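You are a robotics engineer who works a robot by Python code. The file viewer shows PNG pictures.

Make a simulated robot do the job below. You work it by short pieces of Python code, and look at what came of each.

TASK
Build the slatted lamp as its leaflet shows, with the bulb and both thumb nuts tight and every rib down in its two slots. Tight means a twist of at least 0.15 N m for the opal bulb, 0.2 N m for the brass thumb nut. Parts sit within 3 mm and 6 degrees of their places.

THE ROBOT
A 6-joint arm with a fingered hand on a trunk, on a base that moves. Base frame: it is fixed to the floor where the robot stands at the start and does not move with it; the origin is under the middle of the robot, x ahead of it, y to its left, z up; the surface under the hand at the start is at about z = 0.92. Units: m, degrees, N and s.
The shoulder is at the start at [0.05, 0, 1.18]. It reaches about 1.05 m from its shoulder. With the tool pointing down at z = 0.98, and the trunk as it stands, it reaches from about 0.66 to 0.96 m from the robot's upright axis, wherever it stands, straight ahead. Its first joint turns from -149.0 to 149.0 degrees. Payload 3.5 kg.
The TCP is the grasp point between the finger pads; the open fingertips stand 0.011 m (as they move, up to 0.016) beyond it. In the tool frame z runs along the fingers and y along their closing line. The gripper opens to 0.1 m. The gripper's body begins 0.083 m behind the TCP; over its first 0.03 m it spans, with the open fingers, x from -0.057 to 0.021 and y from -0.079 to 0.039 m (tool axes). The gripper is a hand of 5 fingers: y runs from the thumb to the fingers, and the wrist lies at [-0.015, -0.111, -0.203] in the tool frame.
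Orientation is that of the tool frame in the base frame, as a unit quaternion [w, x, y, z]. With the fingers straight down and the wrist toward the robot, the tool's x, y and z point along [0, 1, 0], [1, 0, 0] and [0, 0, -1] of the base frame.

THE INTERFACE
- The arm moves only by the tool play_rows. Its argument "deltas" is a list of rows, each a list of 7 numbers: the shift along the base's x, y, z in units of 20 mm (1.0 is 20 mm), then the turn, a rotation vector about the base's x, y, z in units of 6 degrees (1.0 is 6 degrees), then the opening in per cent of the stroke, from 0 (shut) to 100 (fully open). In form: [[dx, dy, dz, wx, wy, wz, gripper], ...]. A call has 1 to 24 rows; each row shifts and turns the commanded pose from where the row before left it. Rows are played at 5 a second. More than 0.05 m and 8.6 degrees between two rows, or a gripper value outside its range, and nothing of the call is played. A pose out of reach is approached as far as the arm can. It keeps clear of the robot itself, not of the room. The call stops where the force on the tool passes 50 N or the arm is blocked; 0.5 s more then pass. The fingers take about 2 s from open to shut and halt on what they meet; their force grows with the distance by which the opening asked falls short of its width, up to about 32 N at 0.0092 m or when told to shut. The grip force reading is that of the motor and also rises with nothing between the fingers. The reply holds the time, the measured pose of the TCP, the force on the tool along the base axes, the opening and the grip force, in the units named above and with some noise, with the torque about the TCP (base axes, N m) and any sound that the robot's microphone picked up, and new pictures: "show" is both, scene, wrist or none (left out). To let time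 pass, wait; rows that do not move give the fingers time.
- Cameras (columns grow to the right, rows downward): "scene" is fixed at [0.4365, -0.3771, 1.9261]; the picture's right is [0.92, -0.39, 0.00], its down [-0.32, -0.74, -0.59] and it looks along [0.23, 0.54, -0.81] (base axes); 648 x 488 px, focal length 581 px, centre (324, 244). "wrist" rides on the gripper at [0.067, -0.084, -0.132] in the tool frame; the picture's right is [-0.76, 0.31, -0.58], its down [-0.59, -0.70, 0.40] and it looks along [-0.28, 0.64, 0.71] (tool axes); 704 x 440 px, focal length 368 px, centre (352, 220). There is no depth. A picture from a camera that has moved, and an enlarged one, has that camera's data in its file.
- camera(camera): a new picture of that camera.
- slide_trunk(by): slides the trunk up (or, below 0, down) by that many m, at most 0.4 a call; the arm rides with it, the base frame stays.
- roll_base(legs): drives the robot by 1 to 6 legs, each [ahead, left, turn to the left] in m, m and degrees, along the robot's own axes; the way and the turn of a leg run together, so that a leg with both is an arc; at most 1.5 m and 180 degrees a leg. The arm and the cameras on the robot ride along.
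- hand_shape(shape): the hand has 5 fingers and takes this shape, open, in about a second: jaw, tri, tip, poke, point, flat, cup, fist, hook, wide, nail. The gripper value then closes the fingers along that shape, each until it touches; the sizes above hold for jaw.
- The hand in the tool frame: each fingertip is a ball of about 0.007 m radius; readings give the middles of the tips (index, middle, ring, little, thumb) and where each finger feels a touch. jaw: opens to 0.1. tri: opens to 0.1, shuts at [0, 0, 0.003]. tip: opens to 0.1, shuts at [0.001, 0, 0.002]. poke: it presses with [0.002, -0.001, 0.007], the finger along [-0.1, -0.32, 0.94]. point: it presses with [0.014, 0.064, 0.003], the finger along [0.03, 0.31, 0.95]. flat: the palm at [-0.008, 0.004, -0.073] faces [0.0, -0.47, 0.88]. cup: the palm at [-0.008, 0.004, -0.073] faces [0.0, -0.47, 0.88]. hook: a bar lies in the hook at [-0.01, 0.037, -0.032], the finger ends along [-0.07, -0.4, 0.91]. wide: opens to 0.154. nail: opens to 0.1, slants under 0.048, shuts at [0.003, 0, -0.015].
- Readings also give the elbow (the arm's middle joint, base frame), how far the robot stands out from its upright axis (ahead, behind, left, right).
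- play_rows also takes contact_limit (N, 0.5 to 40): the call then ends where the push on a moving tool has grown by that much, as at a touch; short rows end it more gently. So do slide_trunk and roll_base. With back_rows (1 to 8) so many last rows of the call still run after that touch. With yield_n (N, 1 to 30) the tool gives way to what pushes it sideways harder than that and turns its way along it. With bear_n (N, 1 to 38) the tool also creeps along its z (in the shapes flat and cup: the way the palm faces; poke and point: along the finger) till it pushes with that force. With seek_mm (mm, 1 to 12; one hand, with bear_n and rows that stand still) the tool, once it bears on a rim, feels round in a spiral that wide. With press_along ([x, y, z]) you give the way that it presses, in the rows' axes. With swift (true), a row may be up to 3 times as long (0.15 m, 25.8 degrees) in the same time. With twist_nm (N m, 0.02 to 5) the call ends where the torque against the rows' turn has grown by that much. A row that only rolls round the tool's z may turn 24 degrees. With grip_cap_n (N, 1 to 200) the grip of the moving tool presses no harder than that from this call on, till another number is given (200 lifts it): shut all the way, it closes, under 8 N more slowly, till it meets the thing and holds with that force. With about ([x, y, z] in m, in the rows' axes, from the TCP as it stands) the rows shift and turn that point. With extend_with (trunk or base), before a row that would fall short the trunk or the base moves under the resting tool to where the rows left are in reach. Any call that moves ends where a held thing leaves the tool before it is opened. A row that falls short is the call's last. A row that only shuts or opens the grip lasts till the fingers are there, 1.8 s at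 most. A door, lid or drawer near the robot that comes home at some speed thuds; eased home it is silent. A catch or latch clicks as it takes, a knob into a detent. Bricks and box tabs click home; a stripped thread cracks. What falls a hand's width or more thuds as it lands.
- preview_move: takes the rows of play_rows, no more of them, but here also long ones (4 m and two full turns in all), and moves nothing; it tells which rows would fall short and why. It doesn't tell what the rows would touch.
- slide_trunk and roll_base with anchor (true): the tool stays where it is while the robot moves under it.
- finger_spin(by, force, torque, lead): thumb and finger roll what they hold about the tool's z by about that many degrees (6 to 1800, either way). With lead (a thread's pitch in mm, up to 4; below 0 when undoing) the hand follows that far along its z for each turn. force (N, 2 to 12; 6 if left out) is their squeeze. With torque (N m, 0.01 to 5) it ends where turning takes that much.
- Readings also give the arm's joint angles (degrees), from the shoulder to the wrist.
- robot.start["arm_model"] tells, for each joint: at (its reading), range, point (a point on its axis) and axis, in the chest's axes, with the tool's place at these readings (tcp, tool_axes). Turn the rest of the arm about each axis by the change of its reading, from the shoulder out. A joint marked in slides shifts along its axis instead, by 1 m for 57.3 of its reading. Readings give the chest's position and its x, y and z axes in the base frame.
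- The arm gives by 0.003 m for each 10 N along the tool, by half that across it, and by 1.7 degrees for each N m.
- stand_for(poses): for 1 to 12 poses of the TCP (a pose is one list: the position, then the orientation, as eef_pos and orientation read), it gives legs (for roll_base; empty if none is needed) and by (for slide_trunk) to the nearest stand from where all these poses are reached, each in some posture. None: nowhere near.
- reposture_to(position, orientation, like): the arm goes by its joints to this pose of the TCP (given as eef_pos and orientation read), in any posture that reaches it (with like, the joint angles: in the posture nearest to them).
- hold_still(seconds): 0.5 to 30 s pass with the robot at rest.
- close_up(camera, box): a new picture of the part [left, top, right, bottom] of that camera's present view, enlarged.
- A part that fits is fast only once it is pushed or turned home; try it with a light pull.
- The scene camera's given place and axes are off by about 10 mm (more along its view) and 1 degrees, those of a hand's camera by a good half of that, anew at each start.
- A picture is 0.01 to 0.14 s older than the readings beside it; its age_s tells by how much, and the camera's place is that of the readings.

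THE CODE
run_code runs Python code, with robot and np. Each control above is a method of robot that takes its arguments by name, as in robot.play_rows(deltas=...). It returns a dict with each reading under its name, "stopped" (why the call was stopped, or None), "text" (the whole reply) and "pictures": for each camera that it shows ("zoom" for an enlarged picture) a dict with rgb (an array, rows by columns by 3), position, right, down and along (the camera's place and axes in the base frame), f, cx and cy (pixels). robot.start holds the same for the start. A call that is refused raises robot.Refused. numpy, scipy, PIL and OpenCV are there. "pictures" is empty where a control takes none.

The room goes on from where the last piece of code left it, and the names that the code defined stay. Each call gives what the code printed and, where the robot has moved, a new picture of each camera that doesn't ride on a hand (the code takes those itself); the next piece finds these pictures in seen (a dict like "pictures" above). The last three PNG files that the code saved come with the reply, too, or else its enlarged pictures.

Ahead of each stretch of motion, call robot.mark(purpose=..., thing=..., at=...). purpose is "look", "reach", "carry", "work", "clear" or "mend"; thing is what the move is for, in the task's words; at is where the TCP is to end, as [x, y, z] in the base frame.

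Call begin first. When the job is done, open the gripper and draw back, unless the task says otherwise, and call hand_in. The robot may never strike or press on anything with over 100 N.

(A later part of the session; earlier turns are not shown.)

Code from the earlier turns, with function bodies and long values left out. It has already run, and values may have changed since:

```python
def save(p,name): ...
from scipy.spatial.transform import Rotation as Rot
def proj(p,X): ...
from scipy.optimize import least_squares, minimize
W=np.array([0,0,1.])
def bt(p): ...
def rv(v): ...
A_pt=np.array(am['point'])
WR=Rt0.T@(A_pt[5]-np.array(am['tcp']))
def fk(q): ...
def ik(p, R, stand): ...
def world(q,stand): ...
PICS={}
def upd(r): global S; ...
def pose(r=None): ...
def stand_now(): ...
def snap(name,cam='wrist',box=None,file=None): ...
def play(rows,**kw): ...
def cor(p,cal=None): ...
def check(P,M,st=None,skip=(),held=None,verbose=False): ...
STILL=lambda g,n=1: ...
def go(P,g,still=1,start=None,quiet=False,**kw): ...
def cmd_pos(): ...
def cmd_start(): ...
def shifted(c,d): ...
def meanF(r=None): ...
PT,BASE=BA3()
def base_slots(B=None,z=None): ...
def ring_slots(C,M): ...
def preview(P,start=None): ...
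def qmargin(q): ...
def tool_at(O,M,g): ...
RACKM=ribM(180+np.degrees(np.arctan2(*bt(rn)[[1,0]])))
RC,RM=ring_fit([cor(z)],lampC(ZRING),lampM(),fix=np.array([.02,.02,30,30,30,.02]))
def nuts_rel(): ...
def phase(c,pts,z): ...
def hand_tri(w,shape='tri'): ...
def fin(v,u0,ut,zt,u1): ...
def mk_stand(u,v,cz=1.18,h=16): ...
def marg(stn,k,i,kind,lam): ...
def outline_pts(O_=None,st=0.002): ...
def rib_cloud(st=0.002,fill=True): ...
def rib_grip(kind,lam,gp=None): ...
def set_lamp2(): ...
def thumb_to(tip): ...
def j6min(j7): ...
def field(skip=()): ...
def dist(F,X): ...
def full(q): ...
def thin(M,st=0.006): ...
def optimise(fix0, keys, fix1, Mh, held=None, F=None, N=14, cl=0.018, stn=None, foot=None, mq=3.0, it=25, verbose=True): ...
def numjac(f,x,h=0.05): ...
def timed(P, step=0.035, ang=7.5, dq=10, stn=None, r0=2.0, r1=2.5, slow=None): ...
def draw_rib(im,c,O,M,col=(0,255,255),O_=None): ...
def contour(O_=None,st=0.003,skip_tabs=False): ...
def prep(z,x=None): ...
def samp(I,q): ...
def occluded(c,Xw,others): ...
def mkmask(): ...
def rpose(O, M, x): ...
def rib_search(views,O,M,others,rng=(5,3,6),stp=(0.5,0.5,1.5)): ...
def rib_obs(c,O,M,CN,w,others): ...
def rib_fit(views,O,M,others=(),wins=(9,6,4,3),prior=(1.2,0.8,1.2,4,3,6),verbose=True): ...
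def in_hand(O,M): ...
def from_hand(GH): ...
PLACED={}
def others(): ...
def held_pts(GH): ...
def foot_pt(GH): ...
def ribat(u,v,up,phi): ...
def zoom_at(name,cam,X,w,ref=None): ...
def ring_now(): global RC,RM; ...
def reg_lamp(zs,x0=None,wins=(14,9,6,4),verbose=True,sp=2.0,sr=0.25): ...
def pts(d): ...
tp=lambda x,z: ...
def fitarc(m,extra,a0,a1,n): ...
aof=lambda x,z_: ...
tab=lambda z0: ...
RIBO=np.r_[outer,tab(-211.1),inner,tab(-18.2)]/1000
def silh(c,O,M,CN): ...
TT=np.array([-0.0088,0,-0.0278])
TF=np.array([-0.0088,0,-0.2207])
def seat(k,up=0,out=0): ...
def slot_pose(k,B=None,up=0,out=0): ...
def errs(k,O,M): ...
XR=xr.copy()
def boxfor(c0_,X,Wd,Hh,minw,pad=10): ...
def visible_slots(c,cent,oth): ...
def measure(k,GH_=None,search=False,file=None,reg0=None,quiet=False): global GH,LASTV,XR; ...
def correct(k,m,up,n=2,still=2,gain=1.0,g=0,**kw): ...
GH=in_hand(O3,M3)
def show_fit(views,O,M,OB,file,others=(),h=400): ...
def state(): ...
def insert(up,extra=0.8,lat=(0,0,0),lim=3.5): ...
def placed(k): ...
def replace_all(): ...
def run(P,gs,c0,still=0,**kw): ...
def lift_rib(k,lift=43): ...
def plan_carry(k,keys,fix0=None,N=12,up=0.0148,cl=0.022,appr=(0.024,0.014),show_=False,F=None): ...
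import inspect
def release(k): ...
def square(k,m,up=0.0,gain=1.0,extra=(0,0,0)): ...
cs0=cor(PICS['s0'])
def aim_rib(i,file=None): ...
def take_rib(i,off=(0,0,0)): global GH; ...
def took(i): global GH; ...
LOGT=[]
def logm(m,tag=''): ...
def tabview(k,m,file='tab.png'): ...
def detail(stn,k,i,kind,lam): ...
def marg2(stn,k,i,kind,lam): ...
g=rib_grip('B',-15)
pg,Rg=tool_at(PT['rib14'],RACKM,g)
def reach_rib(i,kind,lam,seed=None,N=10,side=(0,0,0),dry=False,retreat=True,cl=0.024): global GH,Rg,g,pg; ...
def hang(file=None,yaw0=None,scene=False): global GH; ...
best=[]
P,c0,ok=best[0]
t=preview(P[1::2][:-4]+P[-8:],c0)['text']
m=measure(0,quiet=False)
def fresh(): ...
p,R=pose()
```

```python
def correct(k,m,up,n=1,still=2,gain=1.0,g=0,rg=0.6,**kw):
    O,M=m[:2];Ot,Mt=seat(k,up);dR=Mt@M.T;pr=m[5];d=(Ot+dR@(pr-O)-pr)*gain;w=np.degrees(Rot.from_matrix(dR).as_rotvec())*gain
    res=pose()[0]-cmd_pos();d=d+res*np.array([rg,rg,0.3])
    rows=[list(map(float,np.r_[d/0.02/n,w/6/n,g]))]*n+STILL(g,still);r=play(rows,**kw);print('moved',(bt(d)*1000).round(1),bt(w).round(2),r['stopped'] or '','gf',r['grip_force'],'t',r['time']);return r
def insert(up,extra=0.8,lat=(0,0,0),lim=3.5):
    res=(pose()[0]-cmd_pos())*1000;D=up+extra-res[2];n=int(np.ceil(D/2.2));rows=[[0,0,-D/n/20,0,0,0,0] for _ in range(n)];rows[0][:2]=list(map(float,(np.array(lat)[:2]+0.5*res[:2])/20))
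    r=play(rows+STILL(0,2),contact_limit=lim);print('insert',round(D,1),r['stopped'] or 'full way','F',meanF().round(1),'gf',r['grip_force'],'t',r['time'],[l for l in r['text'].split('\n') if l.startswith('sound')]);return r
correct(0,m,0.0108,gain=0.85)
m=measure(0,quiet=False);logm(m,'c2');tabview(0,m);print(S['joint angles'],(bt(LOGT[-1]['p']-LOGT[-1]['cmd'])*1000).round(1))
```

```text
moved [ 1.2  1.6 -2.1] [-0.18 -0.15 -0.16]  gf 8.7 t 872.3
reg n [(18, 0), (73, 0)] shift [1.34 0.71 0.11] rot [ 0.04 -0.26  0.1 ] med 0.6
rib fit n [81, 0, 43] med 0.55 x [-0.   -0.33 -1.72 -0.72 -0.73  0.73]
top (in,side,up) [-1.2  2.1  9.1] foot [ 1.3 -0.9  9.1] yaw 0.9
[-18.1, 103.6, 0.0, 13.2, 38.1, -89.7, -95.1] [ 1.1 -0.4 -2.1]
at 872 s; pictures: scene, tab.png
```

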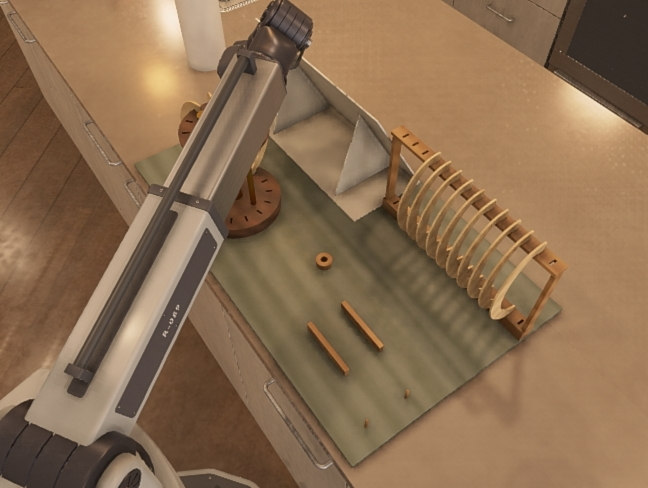

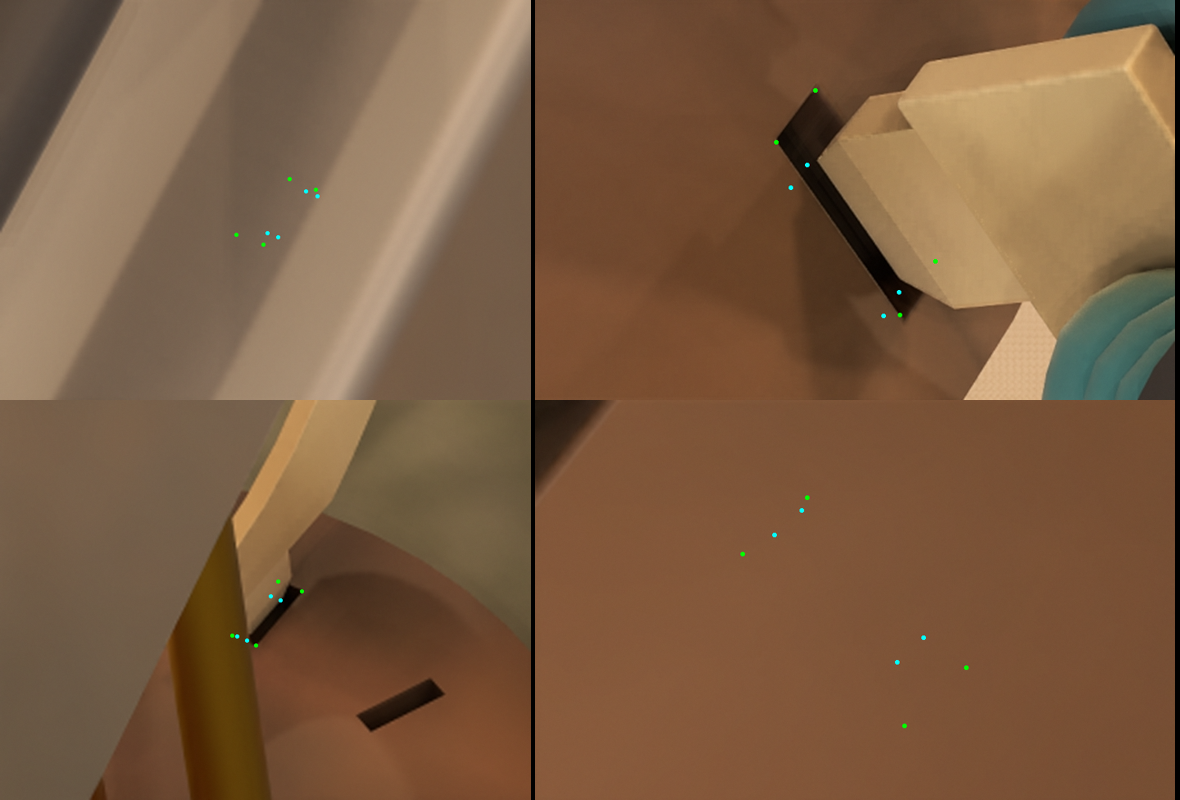

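```python
views,O,M,OB=LASTV;show_fit(views,O,M,OB,'fit.png',h=400)
```

```text
at 872 s; pictures: fit.png
```

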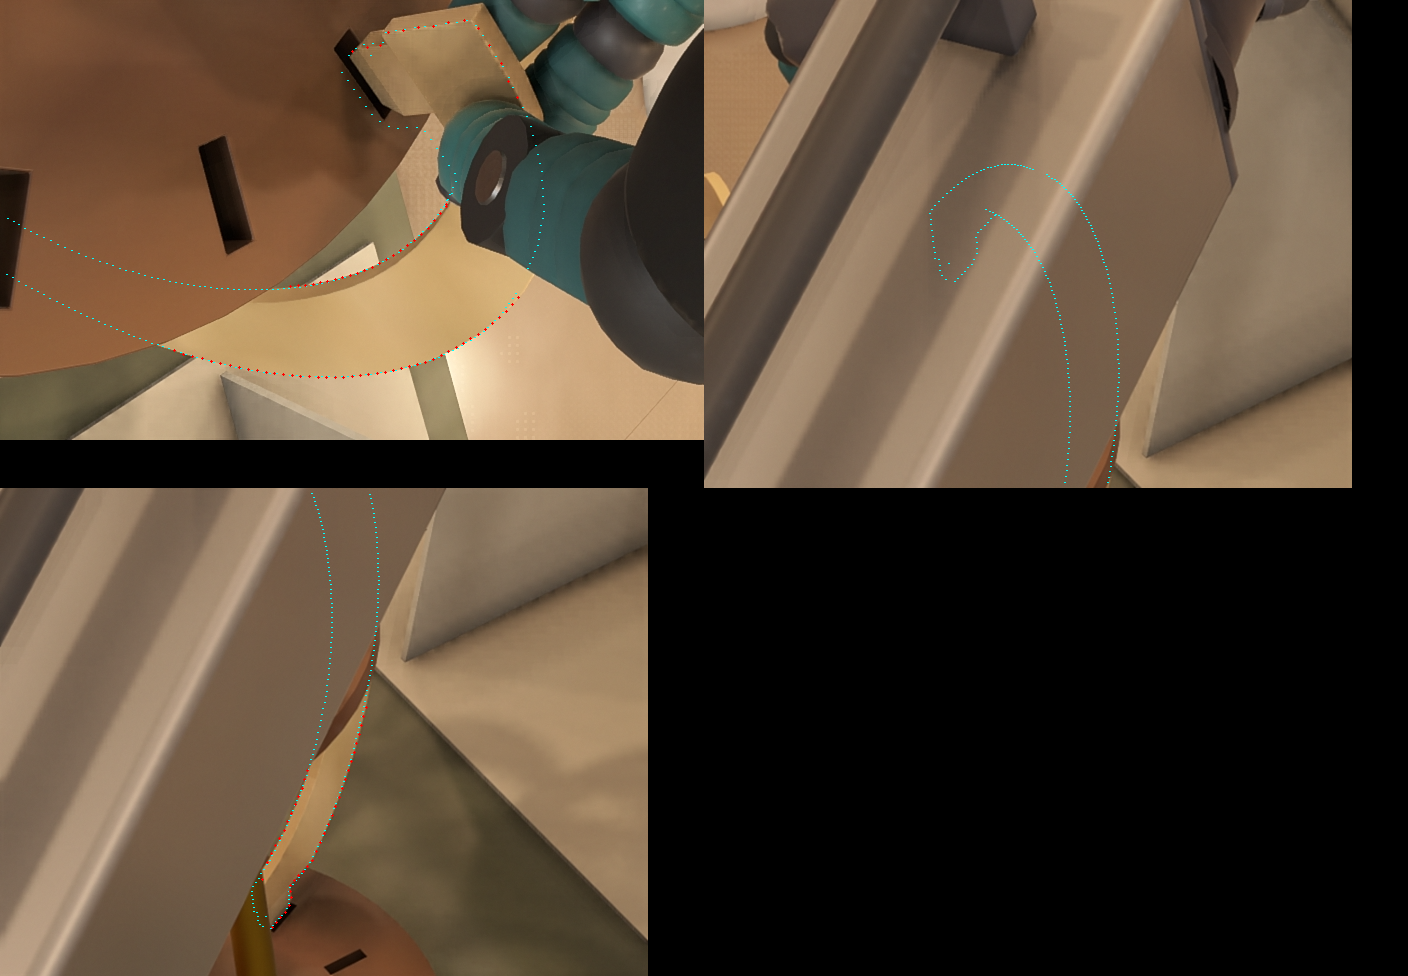

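```python
def rib_obs(c,O,M,CN,w,others):
    Xl,q,g,ok,ln=silh(c,O,M,CN);ok&=~occluded(c,O+Xl@M.T,others);s=np.arange(-w-1,w+1.01,0.5);Q=q[:,None]+g[:,None]*s[None,:,None]
    L=samp(c['L'],Q);d=np.linalg.norm(L[:,4:]-L[:,:-4],axis=2);s2=s[2:-2]
    rin=samp(c['rib'],Q-g[:,None]*3.5)[:,2:-2];rout=samp(c['rib'],Q+g[:,None]*3.5)[:,2:-2];hd=samp(c['hand'],Q-g[:,None]*3.0)[:,2:-2]
    sc=np.minimum(d,0.5+0.1*d)*(0.15+rin)*(1-0.8*rout)*np.exp(-0.5*(s2/w)**2*1.0);i=sc.argmax(1);ar=np.arange(len(i))
    for _ in range(3):
        i=np.clip(i,1,len(s2)-2);i=i+(d[ar,i+1]>d[ar,i]).astype(int)-(d[ar,i-1]>d[ar,i]).astype(int)
    ok&=(i>0)&(i<len(s2)-1)&(d[ar,i]>0.07)&(rin[ar,i]>0.5)&(ln>0.25*np.median(ln))&(samp(c['hand'],Q).max(1)<0.5)
    i=np.clip(i,1,len(s2)-2);a,b,c_=d[ar,i-1],d[ar,i],d[ar,i+1];off=s2[i]+0.5*np.clip(0.5*(a-c_)/(a-2*b+c_-1e-9),-1,1)
    return Xl[ok],g[ok],(q+g*off[:,None])[ok],np.where(ok)[0]
def measure(k,GH_=None,search=False,file=None,reg0=None,quiet=False,wins=(12,8,5,4),tab=None):
    global GH,XR,LASTV
    O,M=from_hand(GH if GH_ is None else GH_);oth=others();wf=snap('_w');cw=cor(wf);zs=[]
    Os,Ms=seat(k);bs=base_slots()[0];rs=ring_slots(RC,RM)[0];near=lambda C,X,n:C[np.argsort(np.linalg.norm(C-X,axis=1))[:n]]
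    m=visible_slots(cw,bs,[])
    if m.sum()>=2: zs.append(snap('_wb',box=boxfor(cw,near(bs[m],bs[k%14],6),704,440,150,14)))
    m=visible_slots(cw,rs,[])
    if m.sum()>=1:
        zs.append(snap('_wr',box=boxfor(cw,near(rs[m],rs[k%14],3),704,440,170,22)))
        if m.sum()>4: zs.append(snap('_wr2',box=boxfor(cw,rs[m],704,440,200,22)))
    xr=reg_lamp(zs,reg0,verbose=not quiet);XR=xr
    O=O+xr[:3]/1000+(rv(xr[3:])-np.eye(3))@(O-cw['position']);M=rv(xr[3:])@M
    e=outline_pts(st=0.004);Xr=O+np.c_[e[:,0],0*e[:,0],e[:,1]]@M.T;cwr=shifted(cw,xr);vis=~occluded(cwr,Xr,[]);cs0=cor(PICS['s0'])
    B=(M.T@pose()[1])[0,0]>0;zt=0.001 if B else -0.02
    views=[prep(snap('_w1',box=boxfor(cwr,Xr[vis&(e[:,1]<zt)],704,440,160,18)),xr)] if (vis&(e[:,1]<-0.02)).sum()>5 else []
    if (vis&(e[:,1]<-0.19)).sum()>8: views.append(prep(snap('_w2',box=boxfor(cwr,Xr[vis&(e[:,1]<-0.17)],704,440,120,14)),xr))
    vs_=~occluded(cs0,Xr,[])
    for nm,m in (('_s1',e[:,1]>-0.11),('_s2',e[:,1]<=-0.11)):
        if (vs_&m).sum()>8: views.append(prep(snap(nm,cam='scene',box=boxfor(cs0,Xr[vs_&m],648,488,96,8))))
    if search:
        (O,M),b=rib_search([v for v in views if not(v['wrist'] and v['f']>1800 and not B)],O,M,oth,**(search if isinstance(search,dict) else {}));print('search',np.round(b,1))
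    O,M,OB=rib_fit(views,O,M,oth,wins=wins,verbose=not quiet);LASTV=(views,O,M,OB)
    p,R=pose();pr=p+xr[:3]/1000+(rv(xr[3:])-np.eye(3))@(p-cw['position']);Rr=rv(xr[3:])@R;GH=(M.T@(pr-O),M.T@Rr)
    if file: show_fit(views,O,M,OB,file,h=400)
    if not quiet: print('grip at',(GH[0]*1000).round(1))
    return (O,M)+errs(k,O,M)+(pr,)
m=measure(0,wins=(18,12,8,5,4),file='fit.png');m=measure(0,wins=(6,4,3));tabview(0,m)
```

```text
reg n [(19, 0), (73, 0)] shift [1.32 0.75 0.14] rot [ 0.02 -0.26  0.1 ] med 0.57
rib fit n [82, 0, 44] med 0.59 x [ 0.38 -2.65  0.81  0.61  0.7  -0.99]
grip at [-18.1   2.1  -3.6]
top (in,side,up) [-1.  -0.6  9.8] foot [-0.9 -1.4  9.8] yaw -0.1
reg n [(20, 0), (72, 0)] shift [1.29 0.73 0.13] rot [ 0.03 -0.27  0.1 ] med 0.55
rib fit n [81, 0, 43] med 0.55 x [ 0.09  0.17  0.12 -0.01 -0.05  0.  ]
grip at [-18.2   1.9  -3.8]
top (in,side,up) [-0.9 -0.4  9.9] foot [-0.6 -1.2  9.9] yaw -0.1
at 872 s; pictures: fit.png, tab.png
```

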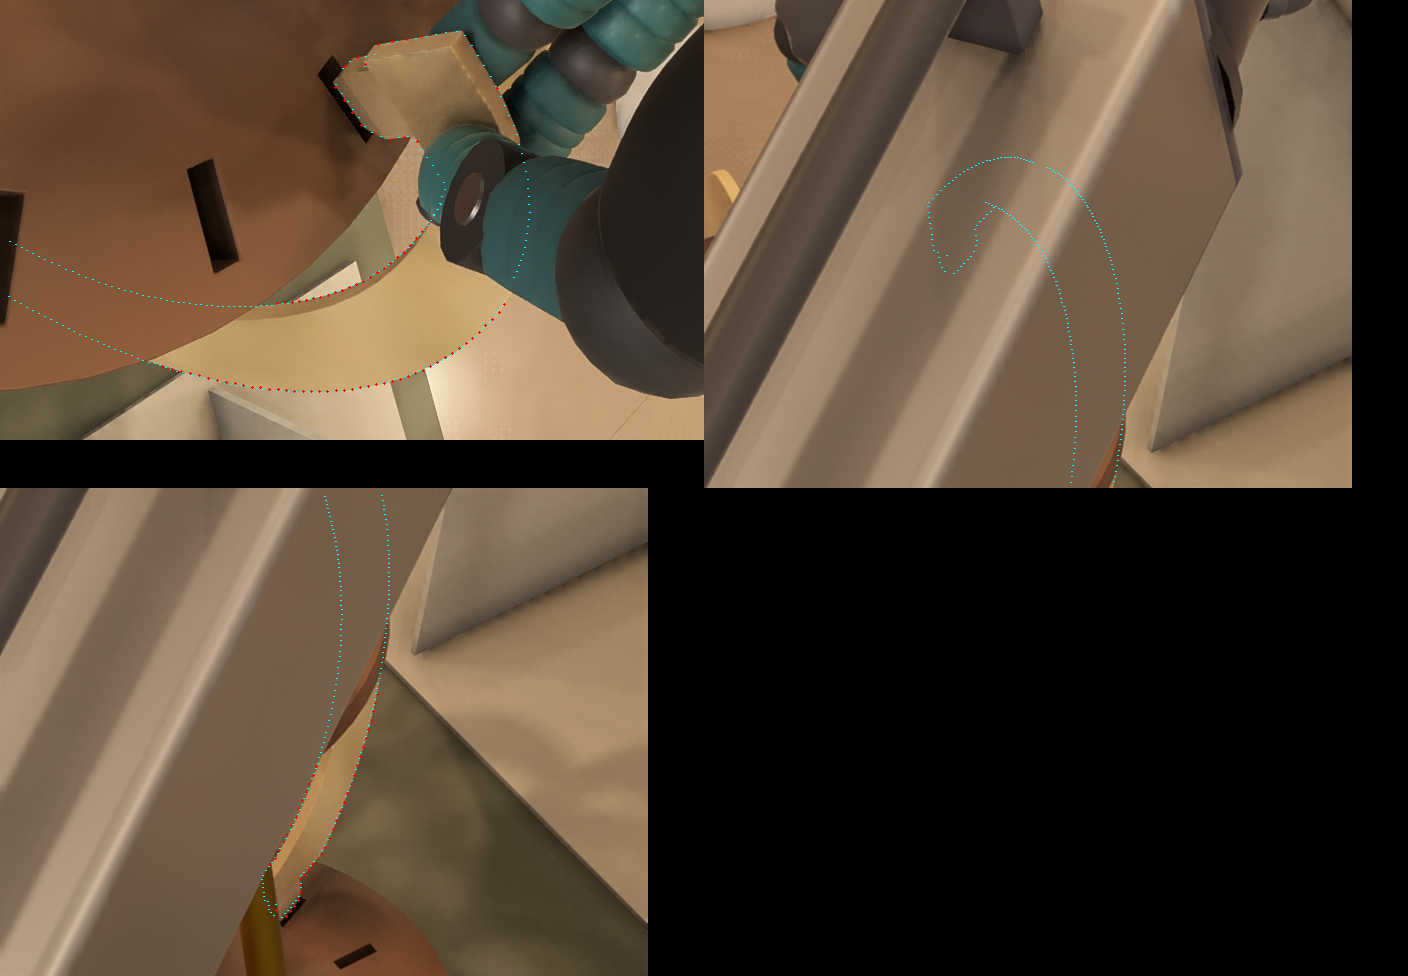

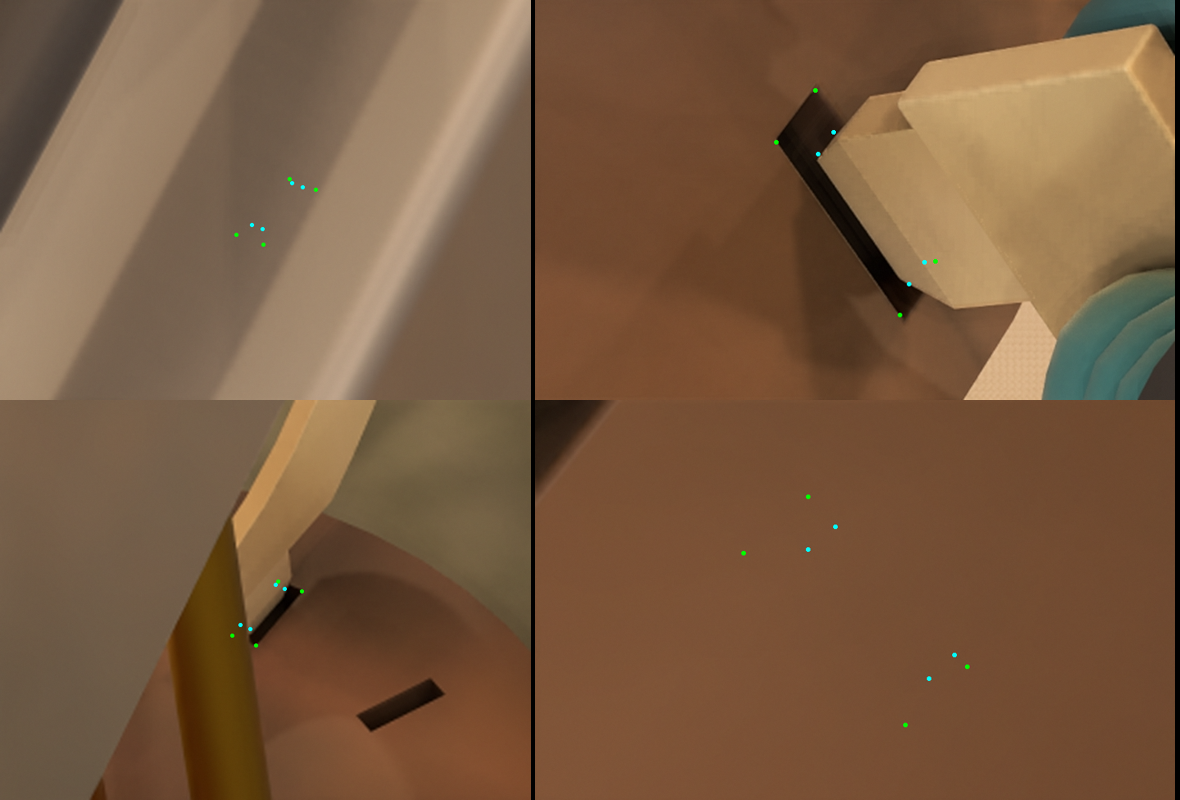

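```python
logm(m,'c2b');Ms=seat(0)[1]
robot.mark(purpose='work',thing='rib',at=list(map(float,tool_at(*seat(0),GH)[0])))
r=insert(10.5,extra=0.3,lat=Ms[:,0]*0.3+Ms[:,1]*0.3)
m=measure(0,wins=(8,5,4),file='fit.png');logm(m,'ins');print(S['joint angles'],(bt(LOGT[-1]['p']-LOGT[-2]['p'])*1000).round(1))
```

```text
insert 12.9 stopped in row 7: the force on the tool changed by as much as was asked; the commanded pose now lies on the row's line, as far along as the tool got F [-0.5  0.4  0. ] gf 8.4 t 874.2 []
reg n [(12, 0), (58, 0)] shift [ 1.21  0.68 -0.71] rot [ 0.39 -0.2   0.15] med 0.54
rib fit n [58, 2, 20] med 0.33 x [-1.39  0.21 -1.76 -0.12  1.01 -0.51]
grip at [-16.9   1.7  -1.9]
top (in,side,up) [-1.9 -1.8 -1.6] foot [-5.3 -4.2 -1.5] yaw -0.6
[-18.0, 102.8, 0.0, 13.1, 38.1, -89.1, -95.7] [-0.9  0.2 -9.5]
at 874 s; pictures: scene, fit.png
```

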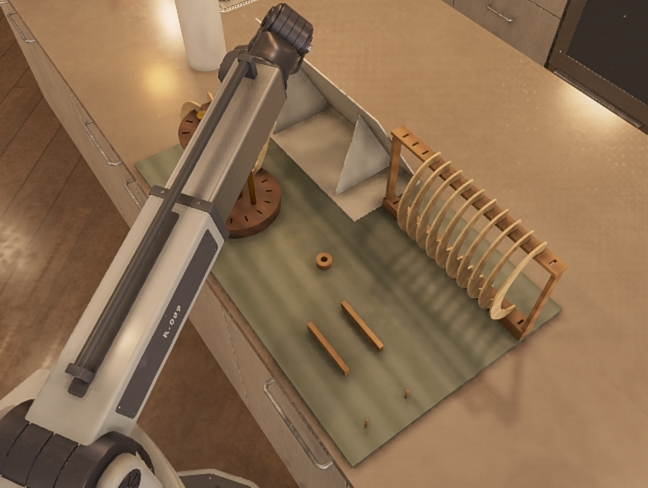

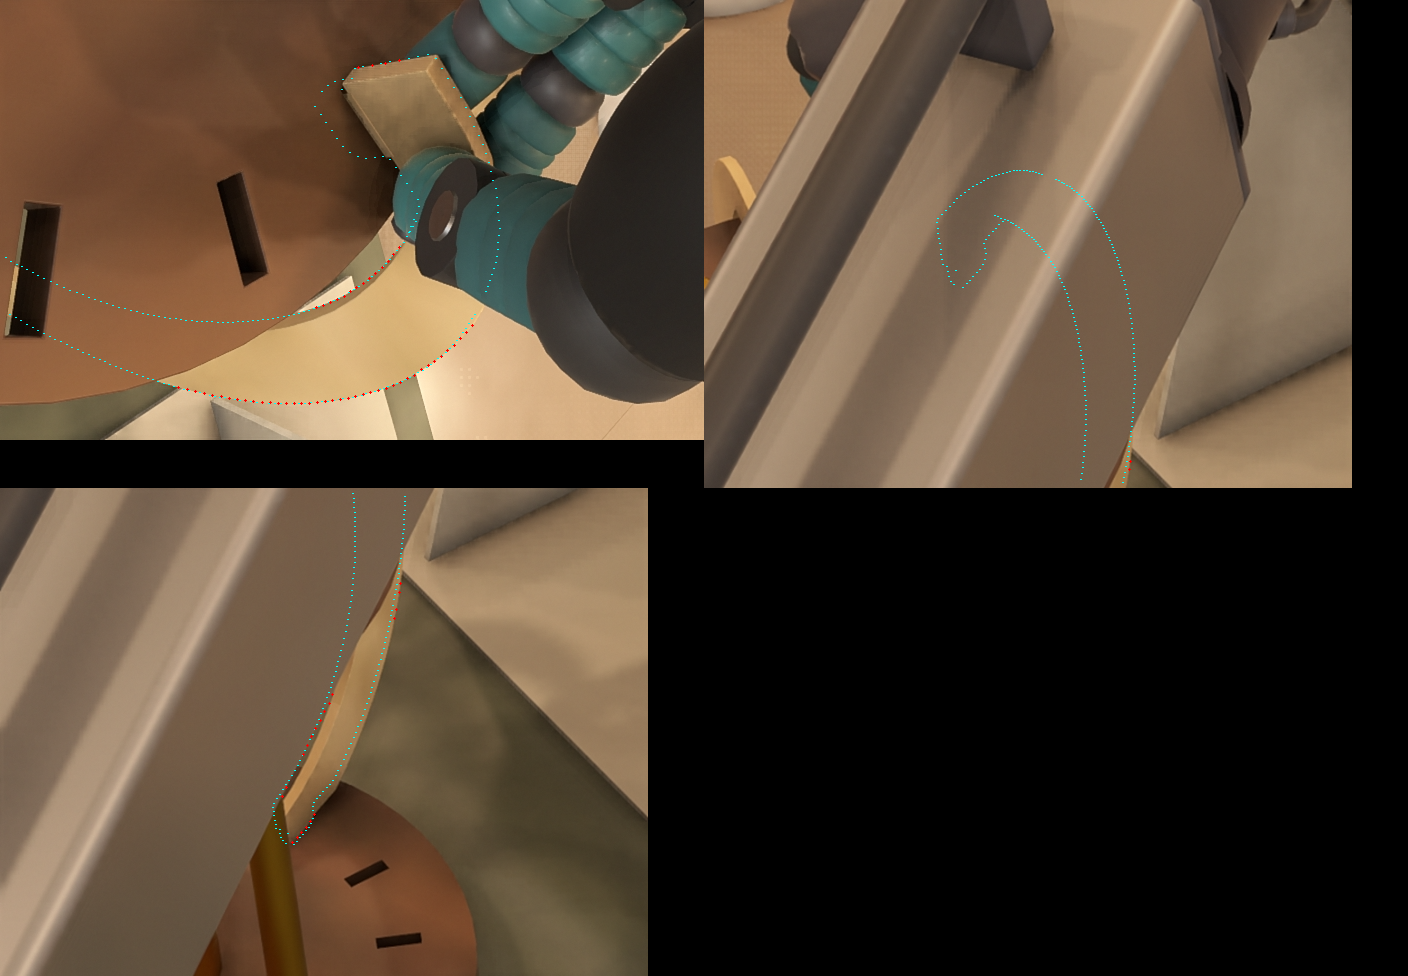

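```python
RIBN=np.array([p_ for p_ in RIBO if not((-0.0160<p_[0]<-0.001) and (-0.03<p_[1]<-0.02 or p_[1]<-0.212))]);print(len(RIBO),len(RIBN))
def seat_fit(views,k,oth,yaw0=None,wins=(8,5,4)):
    Os,Ms=seat(k);CN=contour(RIBN);ax=np.array([-0.0088,0,0])
    def pose_(x):
        M2=Ms@rv([0,0,x[0]]);return Os+Ms@(ax+np.array([x[2],x[3],x[1]])/1000)-M2@ax,M2
    best=None
    for y0 in ((-2.5,0,2.5) if yaw0 is None else (yaw0,)):
        x=np.array([y0,0.3,0,0.])
        for w in wins:
            OB=[rib_obs(c,*pose_(x),CN,w,oth) for c in views]
            def f(x):
                O2,M2=pose_(x);return np.concatenate([((proj(c,O2+X@M2.T)-E)*G).sum(1)/0.8 for c,(X,G,E,_) in zip(views,OB)]+[x/np.array([6,3,0.3,0.3])*3])
            s=least_squares(f,x,loss='cauchy',f_scale=1.5);x=s.x
        sc=(abs(s.fun[:-4])<1.2).sum()
        if best is None or sc>best[0]: best=(sc,x,OB,len(s.fun)-4)
    sc,x,OB,n=best;print(f'seat k={k}: yaw {x[0]:.1f} up {x[1]:.1f} in {x[2]:.1f} side {x[3]:.1f} inliers {sc}/{n}');return pose_(x)+(OB,x)
def seated(k,file='fit.png'):
    global GH
    gh=GH;import io,contextlib
    with contextlib.redirect_stdout(io.StringIO()): measure(k,GH_=in_hand(*seat(k)),quiet=True,wins=(4,))
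    views=LASTV[0];O,M,OB,x=seat_fit(views,k,[o for j,o in PLACED.items() if j!=k]);show_fit(views,O,M,OB,file)
    cw=cor(PICS['_w']);p,R=pose();pr=p+XR[:3]/1000+(rv(XR[3:])-np.eye(3))@(p-cw['position']);GH=(M.T@(pr-O),M.T@rv(XR[3:])@R)
    print('tips in rib frame',((GH[0]+np.array(S['fingertips'])[[0,1,4]]@GH[1].T)*1000).round(1).tolist());return x
release(0);x=seated(0)
```

```text
70 62
open [ 15.6  14.8 -15.1]
seat k=0: yaw 0.0 up 0.7 in -0.6 side 0.1 inliers 75/116
tips in rib frame [[-7.8, -13.1, -11.0], [-23.7, -15.5, -5.6], [-21.6, 15.4, -7.1]]
at 876 s; pictures: scene, fit.png
```

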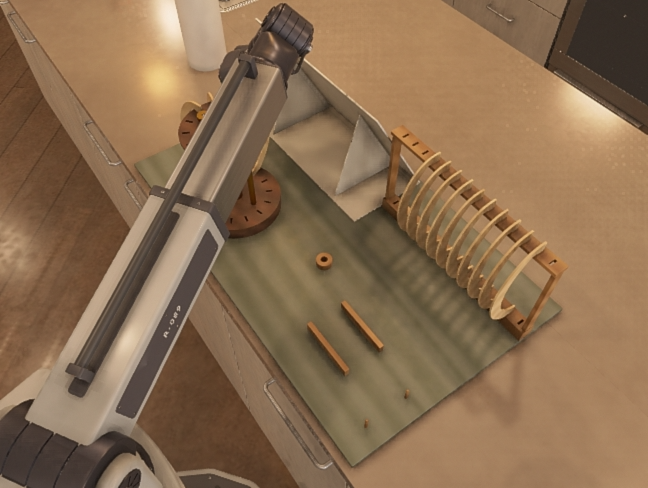

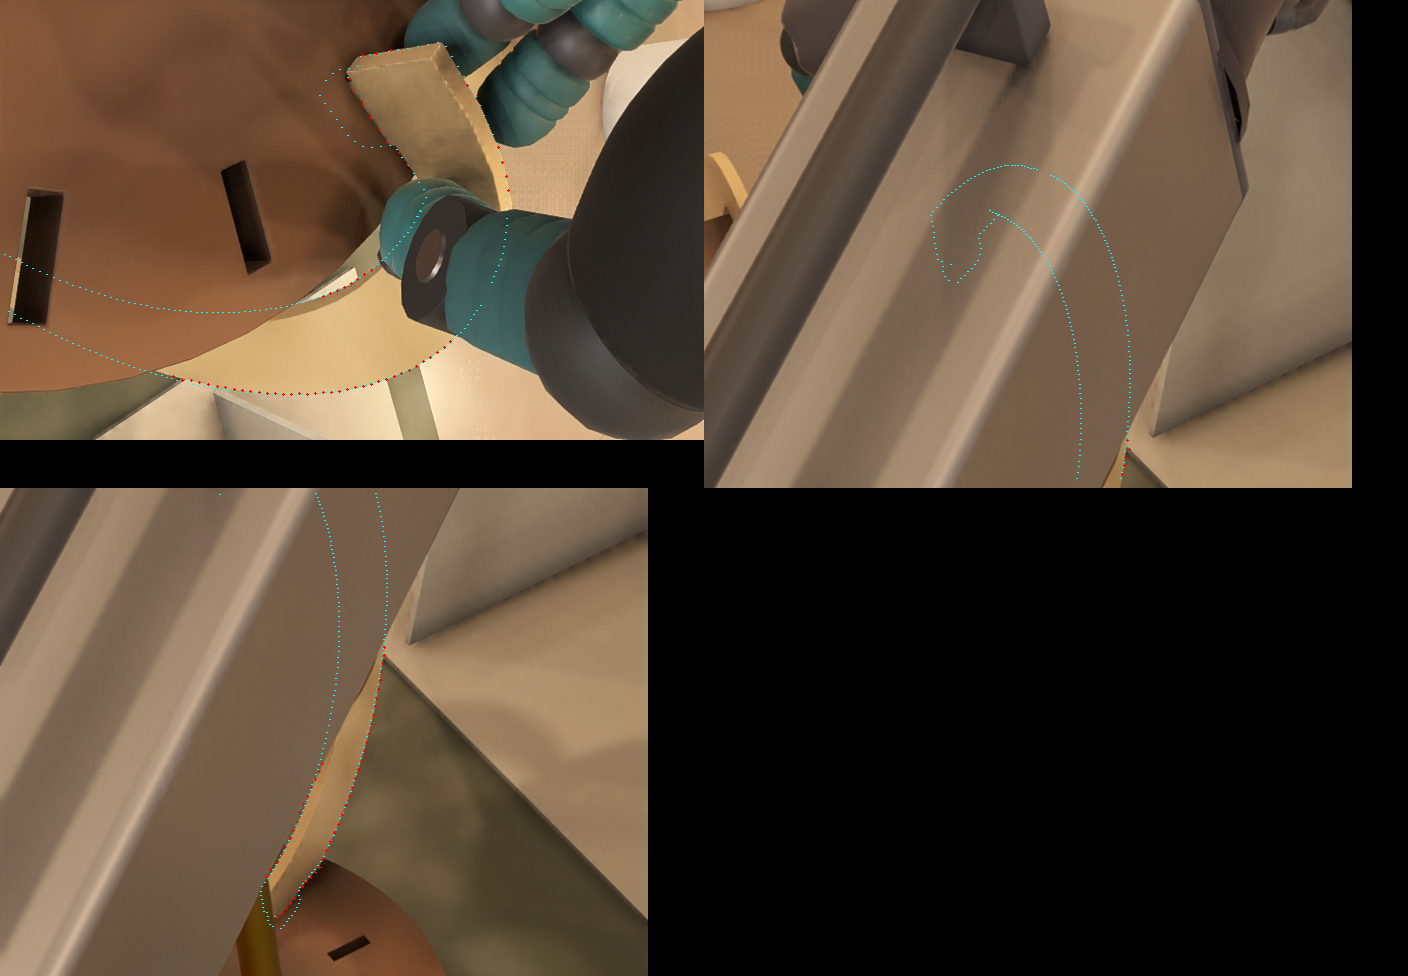

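```python
placed(0)
wf=snap('_w');cw=cor(wf);p,R=pose();CAMT=(R.T@(cw['position']-p),R.T@np.stack([cw['right'],cw['down'],cw['along']],1))
def wcam(p,R):
    c=dict(cw);c['position']=p+R@CAMT[0];c['right'],c['down'],c['along']=(R@CAMT[1]).T;return c
def segd(a,b,c,d):
    t=np.linspace(0,1,120)[:,None];X=a+(b-a)*t;u=d-c;s=np.clip((X-c)@u/(u@u),0,1);return np.linalg.norm(X-c-s[:,None]*u,axis=1).min()
def boomd(p,R,X,stn):
    sh=np.array([stn[0],stn[1],stn[3]])+rv([0,0,stn[2]])@A_pt[1];w=p+R@WR;o=cs0['position']
    return segd(o,X,sh,w),segd(o,X,w,p+R@np.array([-0.015,-0.02,-0.08]))
stn=stand_now();Os,Ms=seat(0);print('now',boomd(p,R,Os+Ms@TF,stn),boomd(p,R,Os+Ms@np.array([-0.086,0,-0.11]),stn))
def options(k,kind,i,lams,stn=None,oth=None):
    stn=stn or stand_now();oth=list(PLACED.values()) if oth is None else oth
    for lam in lams:
        g=rib_grip(kind,lam);O,M=seat(k,0.012);p,R=tool_at(O,M,g);c=wcam(p,R);Xf=O+M@TF;Xt=O+M@TT
        print(k,kind,lam,'marg',np.round(marg2(stn,k,i,kind,lam),1),'wrist foot',proj(c,Xf).round(0),'hid' if occluded(c,Xf[None],oth)[0] else 'VIS','| scene foot',np.round(boomd(p,R,Xf,stn),3),'hid' if occluded(cs0,Xf[None],oth)[0] else 'vis','top',np.round(boomd(p,R,Xt,stn),3))
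for k,i in ((13,13),(12,12),(11,11)): options(k,'B',i,(-10,0,10,20,25,30,35,40))
save(wf,'w.png')
```

```text
now (np.float64(0.05544677397131138), np.float64(0.19905315606020074)) (np.float64(0.03648372773413462), np.float64(0.09678327634318669))
13 B -10 marg [ 4.5 11.8] wrist foot [172. 329.] hid | scene foot [0.076 0.197] vis top [0.023 0.075]
13 B 0 marg [11.7  8.3] wrist foot [208. 351.] hid | scene foot [0.063 0.202] vis top [0.007 0.082]
13 B 10 marg [19.3  7.5] wrist foot [244. 371.] hid | scene foot [0.049 0.207] vis top [0.011 0.089]
13 B 20 marg [27.4  8.9] wrist foot [280. 388.] hid | scene foot [0.035 0.21 ] vis top [0.027 0.095]
13 B 25 marg [31.6  8.8] wrist foot [299. 396.] hid | scene foot [0.028 0.211] vis top [0.036 0.097]
13 B 30 marg [32.7  6.1] wrist foot [317. 404.] VIS | scene foot [0.021 0.211] vis top [0.044 0.1  ]
13 B 35 marg [30.9  3.7] wrist foot [336. 412.] VIS | scene foot [0.014 0.211] vis top [0.053 0.101]
13 B 40 marg [27.4  1.4] wrist foot [356. 419.] VIS | scene foot [0.008 0.211] vis top [0.061 0.103]
12 B -10 marg [ 3.2 28.9] wrist foot [172. 329.] hid | scene foot [0.102 0.187] vis top [0.054 0.067]
12 B 0 marg [10.4 31.2] wrist foot [208. 351.] hid | scene foot [0.081 0.188] vis top [0.029 0.071]
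12 B 10 marg [18.  32.2] wrist foot [244. 371.] hid | scene foot [0.06  0.188] vis top [0.004 0.075]
12 B 20 marg [25.9 31. ] wrist foot [280. 388.] hid | scene foot [0.039 0.188] vis top [0.022 0.08 ]
12 B 25 marg [30.1 29.1] wrist foot [299. 396.] hid | scene foot [0.029 0.187] vis top [0.034 0.082]
12 B 30 marg [32.7 27.3] wrist foot [317. 404.] VIS | scene foot [0.019 0.186] vis top [0.047 0.085]
12 B 35 marg [31.2 25.6] wrist foot [336. 412.] VIS | scene foot [0.009 0.185] vis top [0.059 0.087]
12 B 40 marg [27.7 24.1] wrist foot [356. 419.] VIS | scene foot [0.001 0.184] vis top [0.07  0.089]
11 B -10 marg [ 1.9 20.1] wrist foot [172. 329.] hid | scene foot [0.135 0.179] vis top [0.094 0.062]
11 B 0 marg [ 9.1 20.3] wrist foot [208. 351.] hid | scene foot [0.111 0.175] vis top [0.065 0.059]
11 B 10 marg [16.6 20.7] wrist foot [244. 371.] hid | scene foot [0.086 0.169] vis top [0.034 0.058]
11 B 20 marg [24.5 21.2] wrist foot [280. 388.] hid | scene foot [0.06  0.164] vis top [0.003 0.059]
11 B 25 marg [28.6 21.5] wrist foot [299. 396.] hid | scene foot [0.047 0.16 ] vis top [0.012 0.06 ]
11 B 30 marg [32.7 21.8] wrist foot [317. 404.] VIS | scene foot [0.034 0.155] vis top [0.028 0.061]
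11 B 35 marg [31.8 22.1] wrist foot [336. 412.] VIS | scene foot [0.022 0.152] vis top [0.043 0.063]
11 B 40 marg [28.3 22.5] wrist foot [356. 419.] VIS | scene foot [0.01  0.149] vis top [0.058 0.065]
at 876 s; pictures: w.png
```

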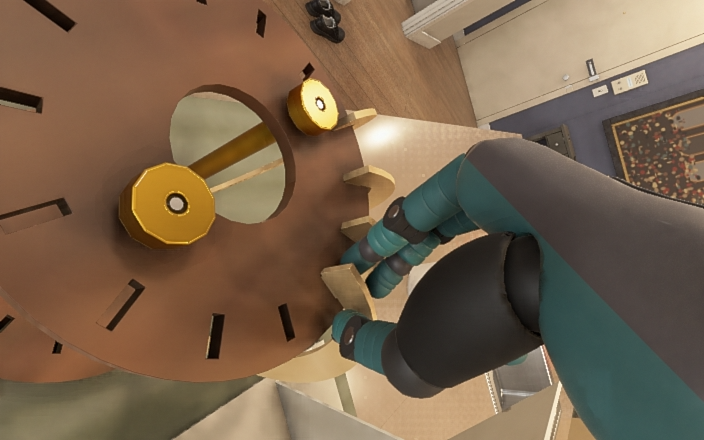

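```python
def rib_grip(kind,lam,gp=None):
    e=max(0,lam-18);gp=np.array([-0.0205-0.00035*e,0,-0.008-0.00008*e]) if gp is None else np.array(gp)
    Rg=np.diag([1,-1,-1.]) if kind=='B' else np.diag([-1,1,-1.]);Rg=rv([0,-lam,0])@Rg;return gp-Rg[:,2]*0.0033,Rg
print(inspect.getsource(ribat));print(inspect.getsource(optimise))
def jseed(p0R0,p1R1,n=3,lift=0.05):
    stn=stand_now();q0=ik(*p0R0,stn)[0];q1=ik(*p1R1,stn)[0];out=[]
    for f in np.linspace(0,1,n+2)[1:-1]:
        p_,R_=fk(q0+(q1-q0)*f,stn);z=max(p0R0[0][2],p1R1[0][2])+lift;out.append((np.r_[p_[:2],z],R_))
    return out
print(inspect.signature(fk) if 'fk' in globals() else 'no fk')
```

```text
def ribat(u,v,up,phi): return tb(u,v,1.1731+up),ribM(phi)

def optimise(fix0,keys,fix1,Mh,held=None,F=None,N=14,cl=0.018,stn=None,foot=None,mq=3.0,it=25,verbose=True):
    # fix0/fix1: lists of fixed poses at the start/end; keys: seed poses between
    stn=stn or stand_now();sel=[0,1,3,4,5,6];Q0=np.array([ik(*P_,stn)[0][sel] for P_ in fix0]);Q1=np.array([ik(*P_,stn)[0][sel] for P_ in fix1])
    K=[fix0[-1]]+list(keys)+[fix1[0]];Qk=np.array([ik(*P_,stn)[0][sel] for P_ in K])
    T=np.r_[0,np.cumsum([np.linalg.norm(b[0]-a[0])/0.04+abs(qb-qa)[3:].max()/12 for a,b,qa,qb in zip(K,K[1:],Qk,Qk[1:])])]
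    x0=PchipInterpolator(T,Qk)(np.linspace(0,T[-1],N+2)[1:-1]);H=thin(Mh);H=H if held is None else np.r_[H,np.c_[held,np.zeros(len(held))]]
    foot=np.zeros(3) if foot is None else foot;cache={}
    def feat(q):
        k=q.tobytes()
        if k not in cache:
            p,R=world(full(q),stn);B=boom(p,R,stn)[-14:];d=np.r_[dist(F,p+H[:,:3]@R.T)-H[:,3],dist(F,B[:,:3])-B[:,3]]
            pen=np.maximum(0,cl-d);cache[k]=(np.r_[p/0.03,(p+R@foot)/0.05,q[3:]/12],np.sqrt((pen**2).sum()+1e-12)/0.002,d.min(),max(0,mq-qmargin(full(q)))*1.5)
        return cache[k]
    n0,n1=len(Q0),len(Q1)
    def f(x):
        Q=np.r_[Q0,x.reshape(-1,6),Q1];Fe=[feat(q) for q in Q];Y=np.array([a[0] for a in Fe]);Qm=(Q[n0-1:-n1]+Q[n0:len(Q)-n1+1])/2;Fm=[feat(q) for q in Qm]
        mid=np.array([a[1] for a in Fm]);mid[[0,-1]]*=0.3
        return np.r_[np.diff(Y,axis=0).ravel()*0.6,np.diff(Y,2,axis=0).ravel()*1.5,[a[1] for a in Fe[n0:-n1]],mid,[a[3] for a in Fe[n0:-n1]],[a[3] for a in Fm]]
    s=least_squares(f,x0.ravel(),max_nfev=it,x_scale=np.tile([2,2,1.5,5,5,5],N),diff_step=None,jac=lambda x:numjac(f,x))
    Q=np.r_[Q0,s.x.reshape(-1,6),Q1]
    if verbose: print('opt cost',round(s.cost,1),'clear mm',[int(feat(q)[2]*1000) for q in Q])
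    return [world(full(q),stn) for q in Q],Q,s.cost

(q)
at 876 s; pictures: none, as the robot has not moved
```

```python
def jseed(a,b,n=3,lift=0.05):
    stn=stand_now();q0=ik(*a,stn)[0];q1=ik(*b,stn)[0];out=[]
    for f in np.linspace(0,1,n+2)[1:-1]:
        p_,R_=world(q0+(q1-q0)*f,stn);z=max(a[0][2],b[0][2])+lift;out.append((np.r_[p_[:2],z],R_))
    return out
def reach_rib(i,kind,lam,seed=None,N=12,side=(0,0,0),dry=False,retreat=True,cl=0.024):
    global pg,Rg,g,GH
    g=rib_grip(kind,lam);pg,Rg=tool_at(PT[f'rib{i}']-W*0.0005,RACKM,g);F=field();c0=cmd_start();p,R=c0
    back=(W*0.6-R[:,2]*0.4);back/=np.linalg.norm(back);side=np.array(side)
    fix0=[c0,(p+back*0.012+side,R),(p+back*0.028+side,R)] if retreat else [c0];y=Rg[:,1]*0.001
    if seed is None: seed=jseed(c0,(pg,Rg))
    Pw,Q,cst=optimise(fix0,seed,[(pg-Rg[:,2]*0.038+y,Rg),(pg-Rg[:,2]*0.016+y,Rg)],hand_tri(0.014),F=F,N=N,cl=cl,verbose=False)
    P=timed(Pw,step=0.04,ang=8.3,dq=11);Qs,Cl=check(P[2:-2],hand_tri(0.014));mm=min(qmargin(q) for q in Qs);print('cost',round(cst,1),'margin',round(mm,1),'rows',len(P),'clear',[int(c[0]*1000) for c in Cl],'zmax',round(max(p_[0][2] for p_ in P),3))
    t=preview(P if len(P)<=24 else P[:4]+P[5:-4:2]+P[-4:],c0)['text']
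    if dry: print(t[:200]);return P
    assert min(c[0] for c in Cl)>0.005
    assert 'every row' in t,t
    robot.mark(purpose='reach',thing='rib',at=list(map(float,pg)))
    r=go(P,[14]*5+[9.5]*(len(P)-5),still=1,start=c0);print('tips y',np.array(S['fingertips'])[[0,1,4],1]*1000);return r
r=reach_rib(13,'B',31)
d=aim_rib(13,'fit.png')
```

```text
n 27 qmin [-16.7 105.4   5.8 -37.8 -84.9 -88.3] qmax [ 13.8 113.2  11.3  35.3 -78.   98.6] dq 8.2 clear (0.0303, 'L0', 'f02') at 0
cost 18.4 margin 3.3 rows 31 clear [30, 47, 56, 59, 66, 76, 90, 88, 81, 75, 70, 71, 80, 89, 89, 87, 84, 81, 78, 75, 71, 67, 63, 58, 53, 45, 30] zmax 1.234
t 883.2 stop None at [ 0.9343 -0.1955  1.1801] err mm [1.4 1.2 0.6] deg [-0.08 -0.02  0.11] F [-0.3 -0.  -1. ] w 0.0119 gf 0.0
tips y [ 11.3  12.  -11.9]
rib seen at [-0.   0.3 -0. ] n 78
at 883 s; pictures: scene, fit.png
```

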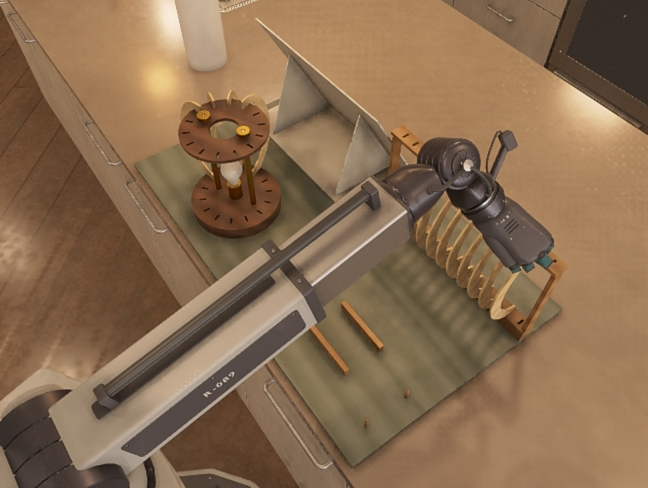

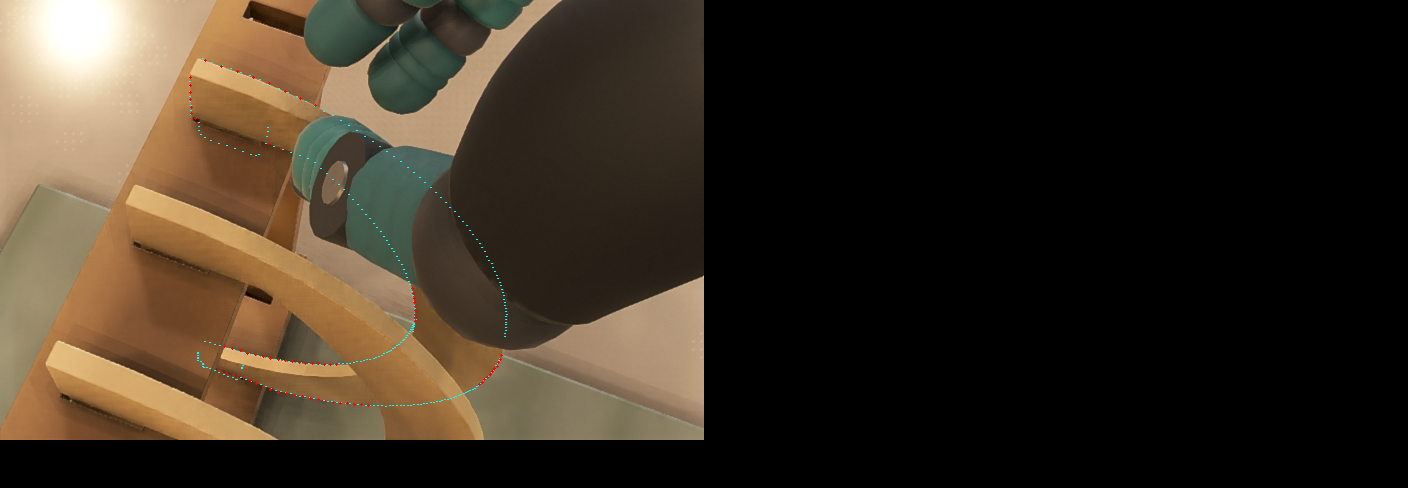

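```python
take_rib(13);lift_rib(13);hang('fit.png',scene=True)
P,c0,ok=plan_carry(13,[(0.86,-0.16,0.05,200),(0.81,0.0,0.05,255),(0.78,0.16,0.04,305),(0.785,0.29,0.035,348)],show_=True,N=14);print(ok,len(P))
```

```text
t 885.9 None at [ 0.9401 -0.1976  1.1659] F [0.3 0.5 0.3] T [-0.05 -0.02  0.05] w 0.0064 gf 7.7 ['touch: [-, [-0.0082, 0.0028, 0.0042], -, -, [0.001, -0.0026, 0.0018]]']
[ 9.7  7.3 -7.8]
t 888.3 None at [ 0.9404 -0.1957  1.2085] F [-0.  -0.1 -0.3] T [-0.   -0.02  0.02] w 0.0048 gf 8.2 ['touch: [[0.009, 0.0052, 0.0031], [-0.0074, 0.0008, 0.0044], -, -, [-0.0019, -0.0025, 0.0019]]']
rib fit n [50, 23] med 1.18 x [ 0.14  0.13  0.05  0.46 -0.45 -0.2 ]
hangs [ -2.9  -2.1 -22.8] [76.6 -3.  -2.  -6. ] grip at [-26.5  -4.7  -6.5]
n 37 qmin [ -15.3  100.1    2.3  -38.7 -116.5  -57.9] qmax [ 25.  111.2  20.9  46.1 -70.7 100.6] dq 8.7 clear (0.0034, 'rib12', 'held') at 0
cost 43.8 margins [32, 28, 22, 19, 16, 14, 12, 10, 10, 9, 10, 10, 11, 13, 15, 17, 20, 23, 26, 28, 26, 23, 20, 17, 14, 10, 5, 5, 6, 9, 6, 2, -5, -17, -25, -24, -24]
clear [3, 12, 22, 26, 23, 24, 24, 29, 32, 37, 40, 42, 45, 48, 51, 53, 56, 58, 53, 47, 41, 34, 41, 61, 51, 49, 47, 46, 43, 33, 28, 25, 21, 17, 13, 6, 3]
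every row is in reach

[ 0.9592 -0.201   1.2183] phi 158 foot [ 0.9567 -0.2099  0.9963]
[ 0.9094 -0.2019  1.2248] phi 160 foot [ 0.9048 -0.206   1.0027]
[ 0.8845 -0.2033  1.2226] phi 173 foot [ 0.8691 -0.1924  1.0013]
[ 0.8704 -0.1864  1.2224] phi -172 foot [ 0.8512 -0.1733  1.0014]
[ 0.8604 -0.1517  1.2241] phi -158 foot [ 0.8422 -0.1421  1.0029]
[ 0.851  -0.1097  1.2262] phi -143 foot [ 0.8355 -0.1061  1.0045]
[ 0.8413 -0.0644  1.228 ] phi -129 foot [ 0.8302 -0.0662  1.0061]
[ 0.8314 -0.0183  1.2296] phi -114 foot [ 0.8259 -0.0241  1.0075]
[0.8215 0.0269 1.2307] phi -100 foot [0.8226 0.0191 1.0086]
[0.8123 0.0705 1.2313] phi -85 foot [0.8201 0.0627 1.0094]
[0.8042 0.1124 1.2315] phi -71 foot [0.818  0.1065 1.0098]
[0.7974 0.1529 1.2311] phi -56 foot [0.8154 0.1507 1.0097]
[0.792  0.1954 1.2303] phi -42 foot [0.8111 0.1976 1.009 ]
[0.7876 0.2485 1.2284] phi -28 foot [0.8026 0.2526 1.0067]
[0.7811 0.3095 1.2235] phi -26 foot [0.7871 0.3061 1.0015]
[0.7661 0.3499 1.2117] phi -27 foot [0.7716 0.3431 0.9897]
[0.7627 0.359  1.2044] phi -12 foot [0.7708 0.3558 0.9824]
[0.7595 0.3592 1.1958] phi 0 foot [0.7689 0.3596 0.9738]
[0.7459 0.3591 1.1865] phi 0 foot [0.7554 0.3595 0.9645]
False 37
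at 888 s; pictures: scene, fit.png
```

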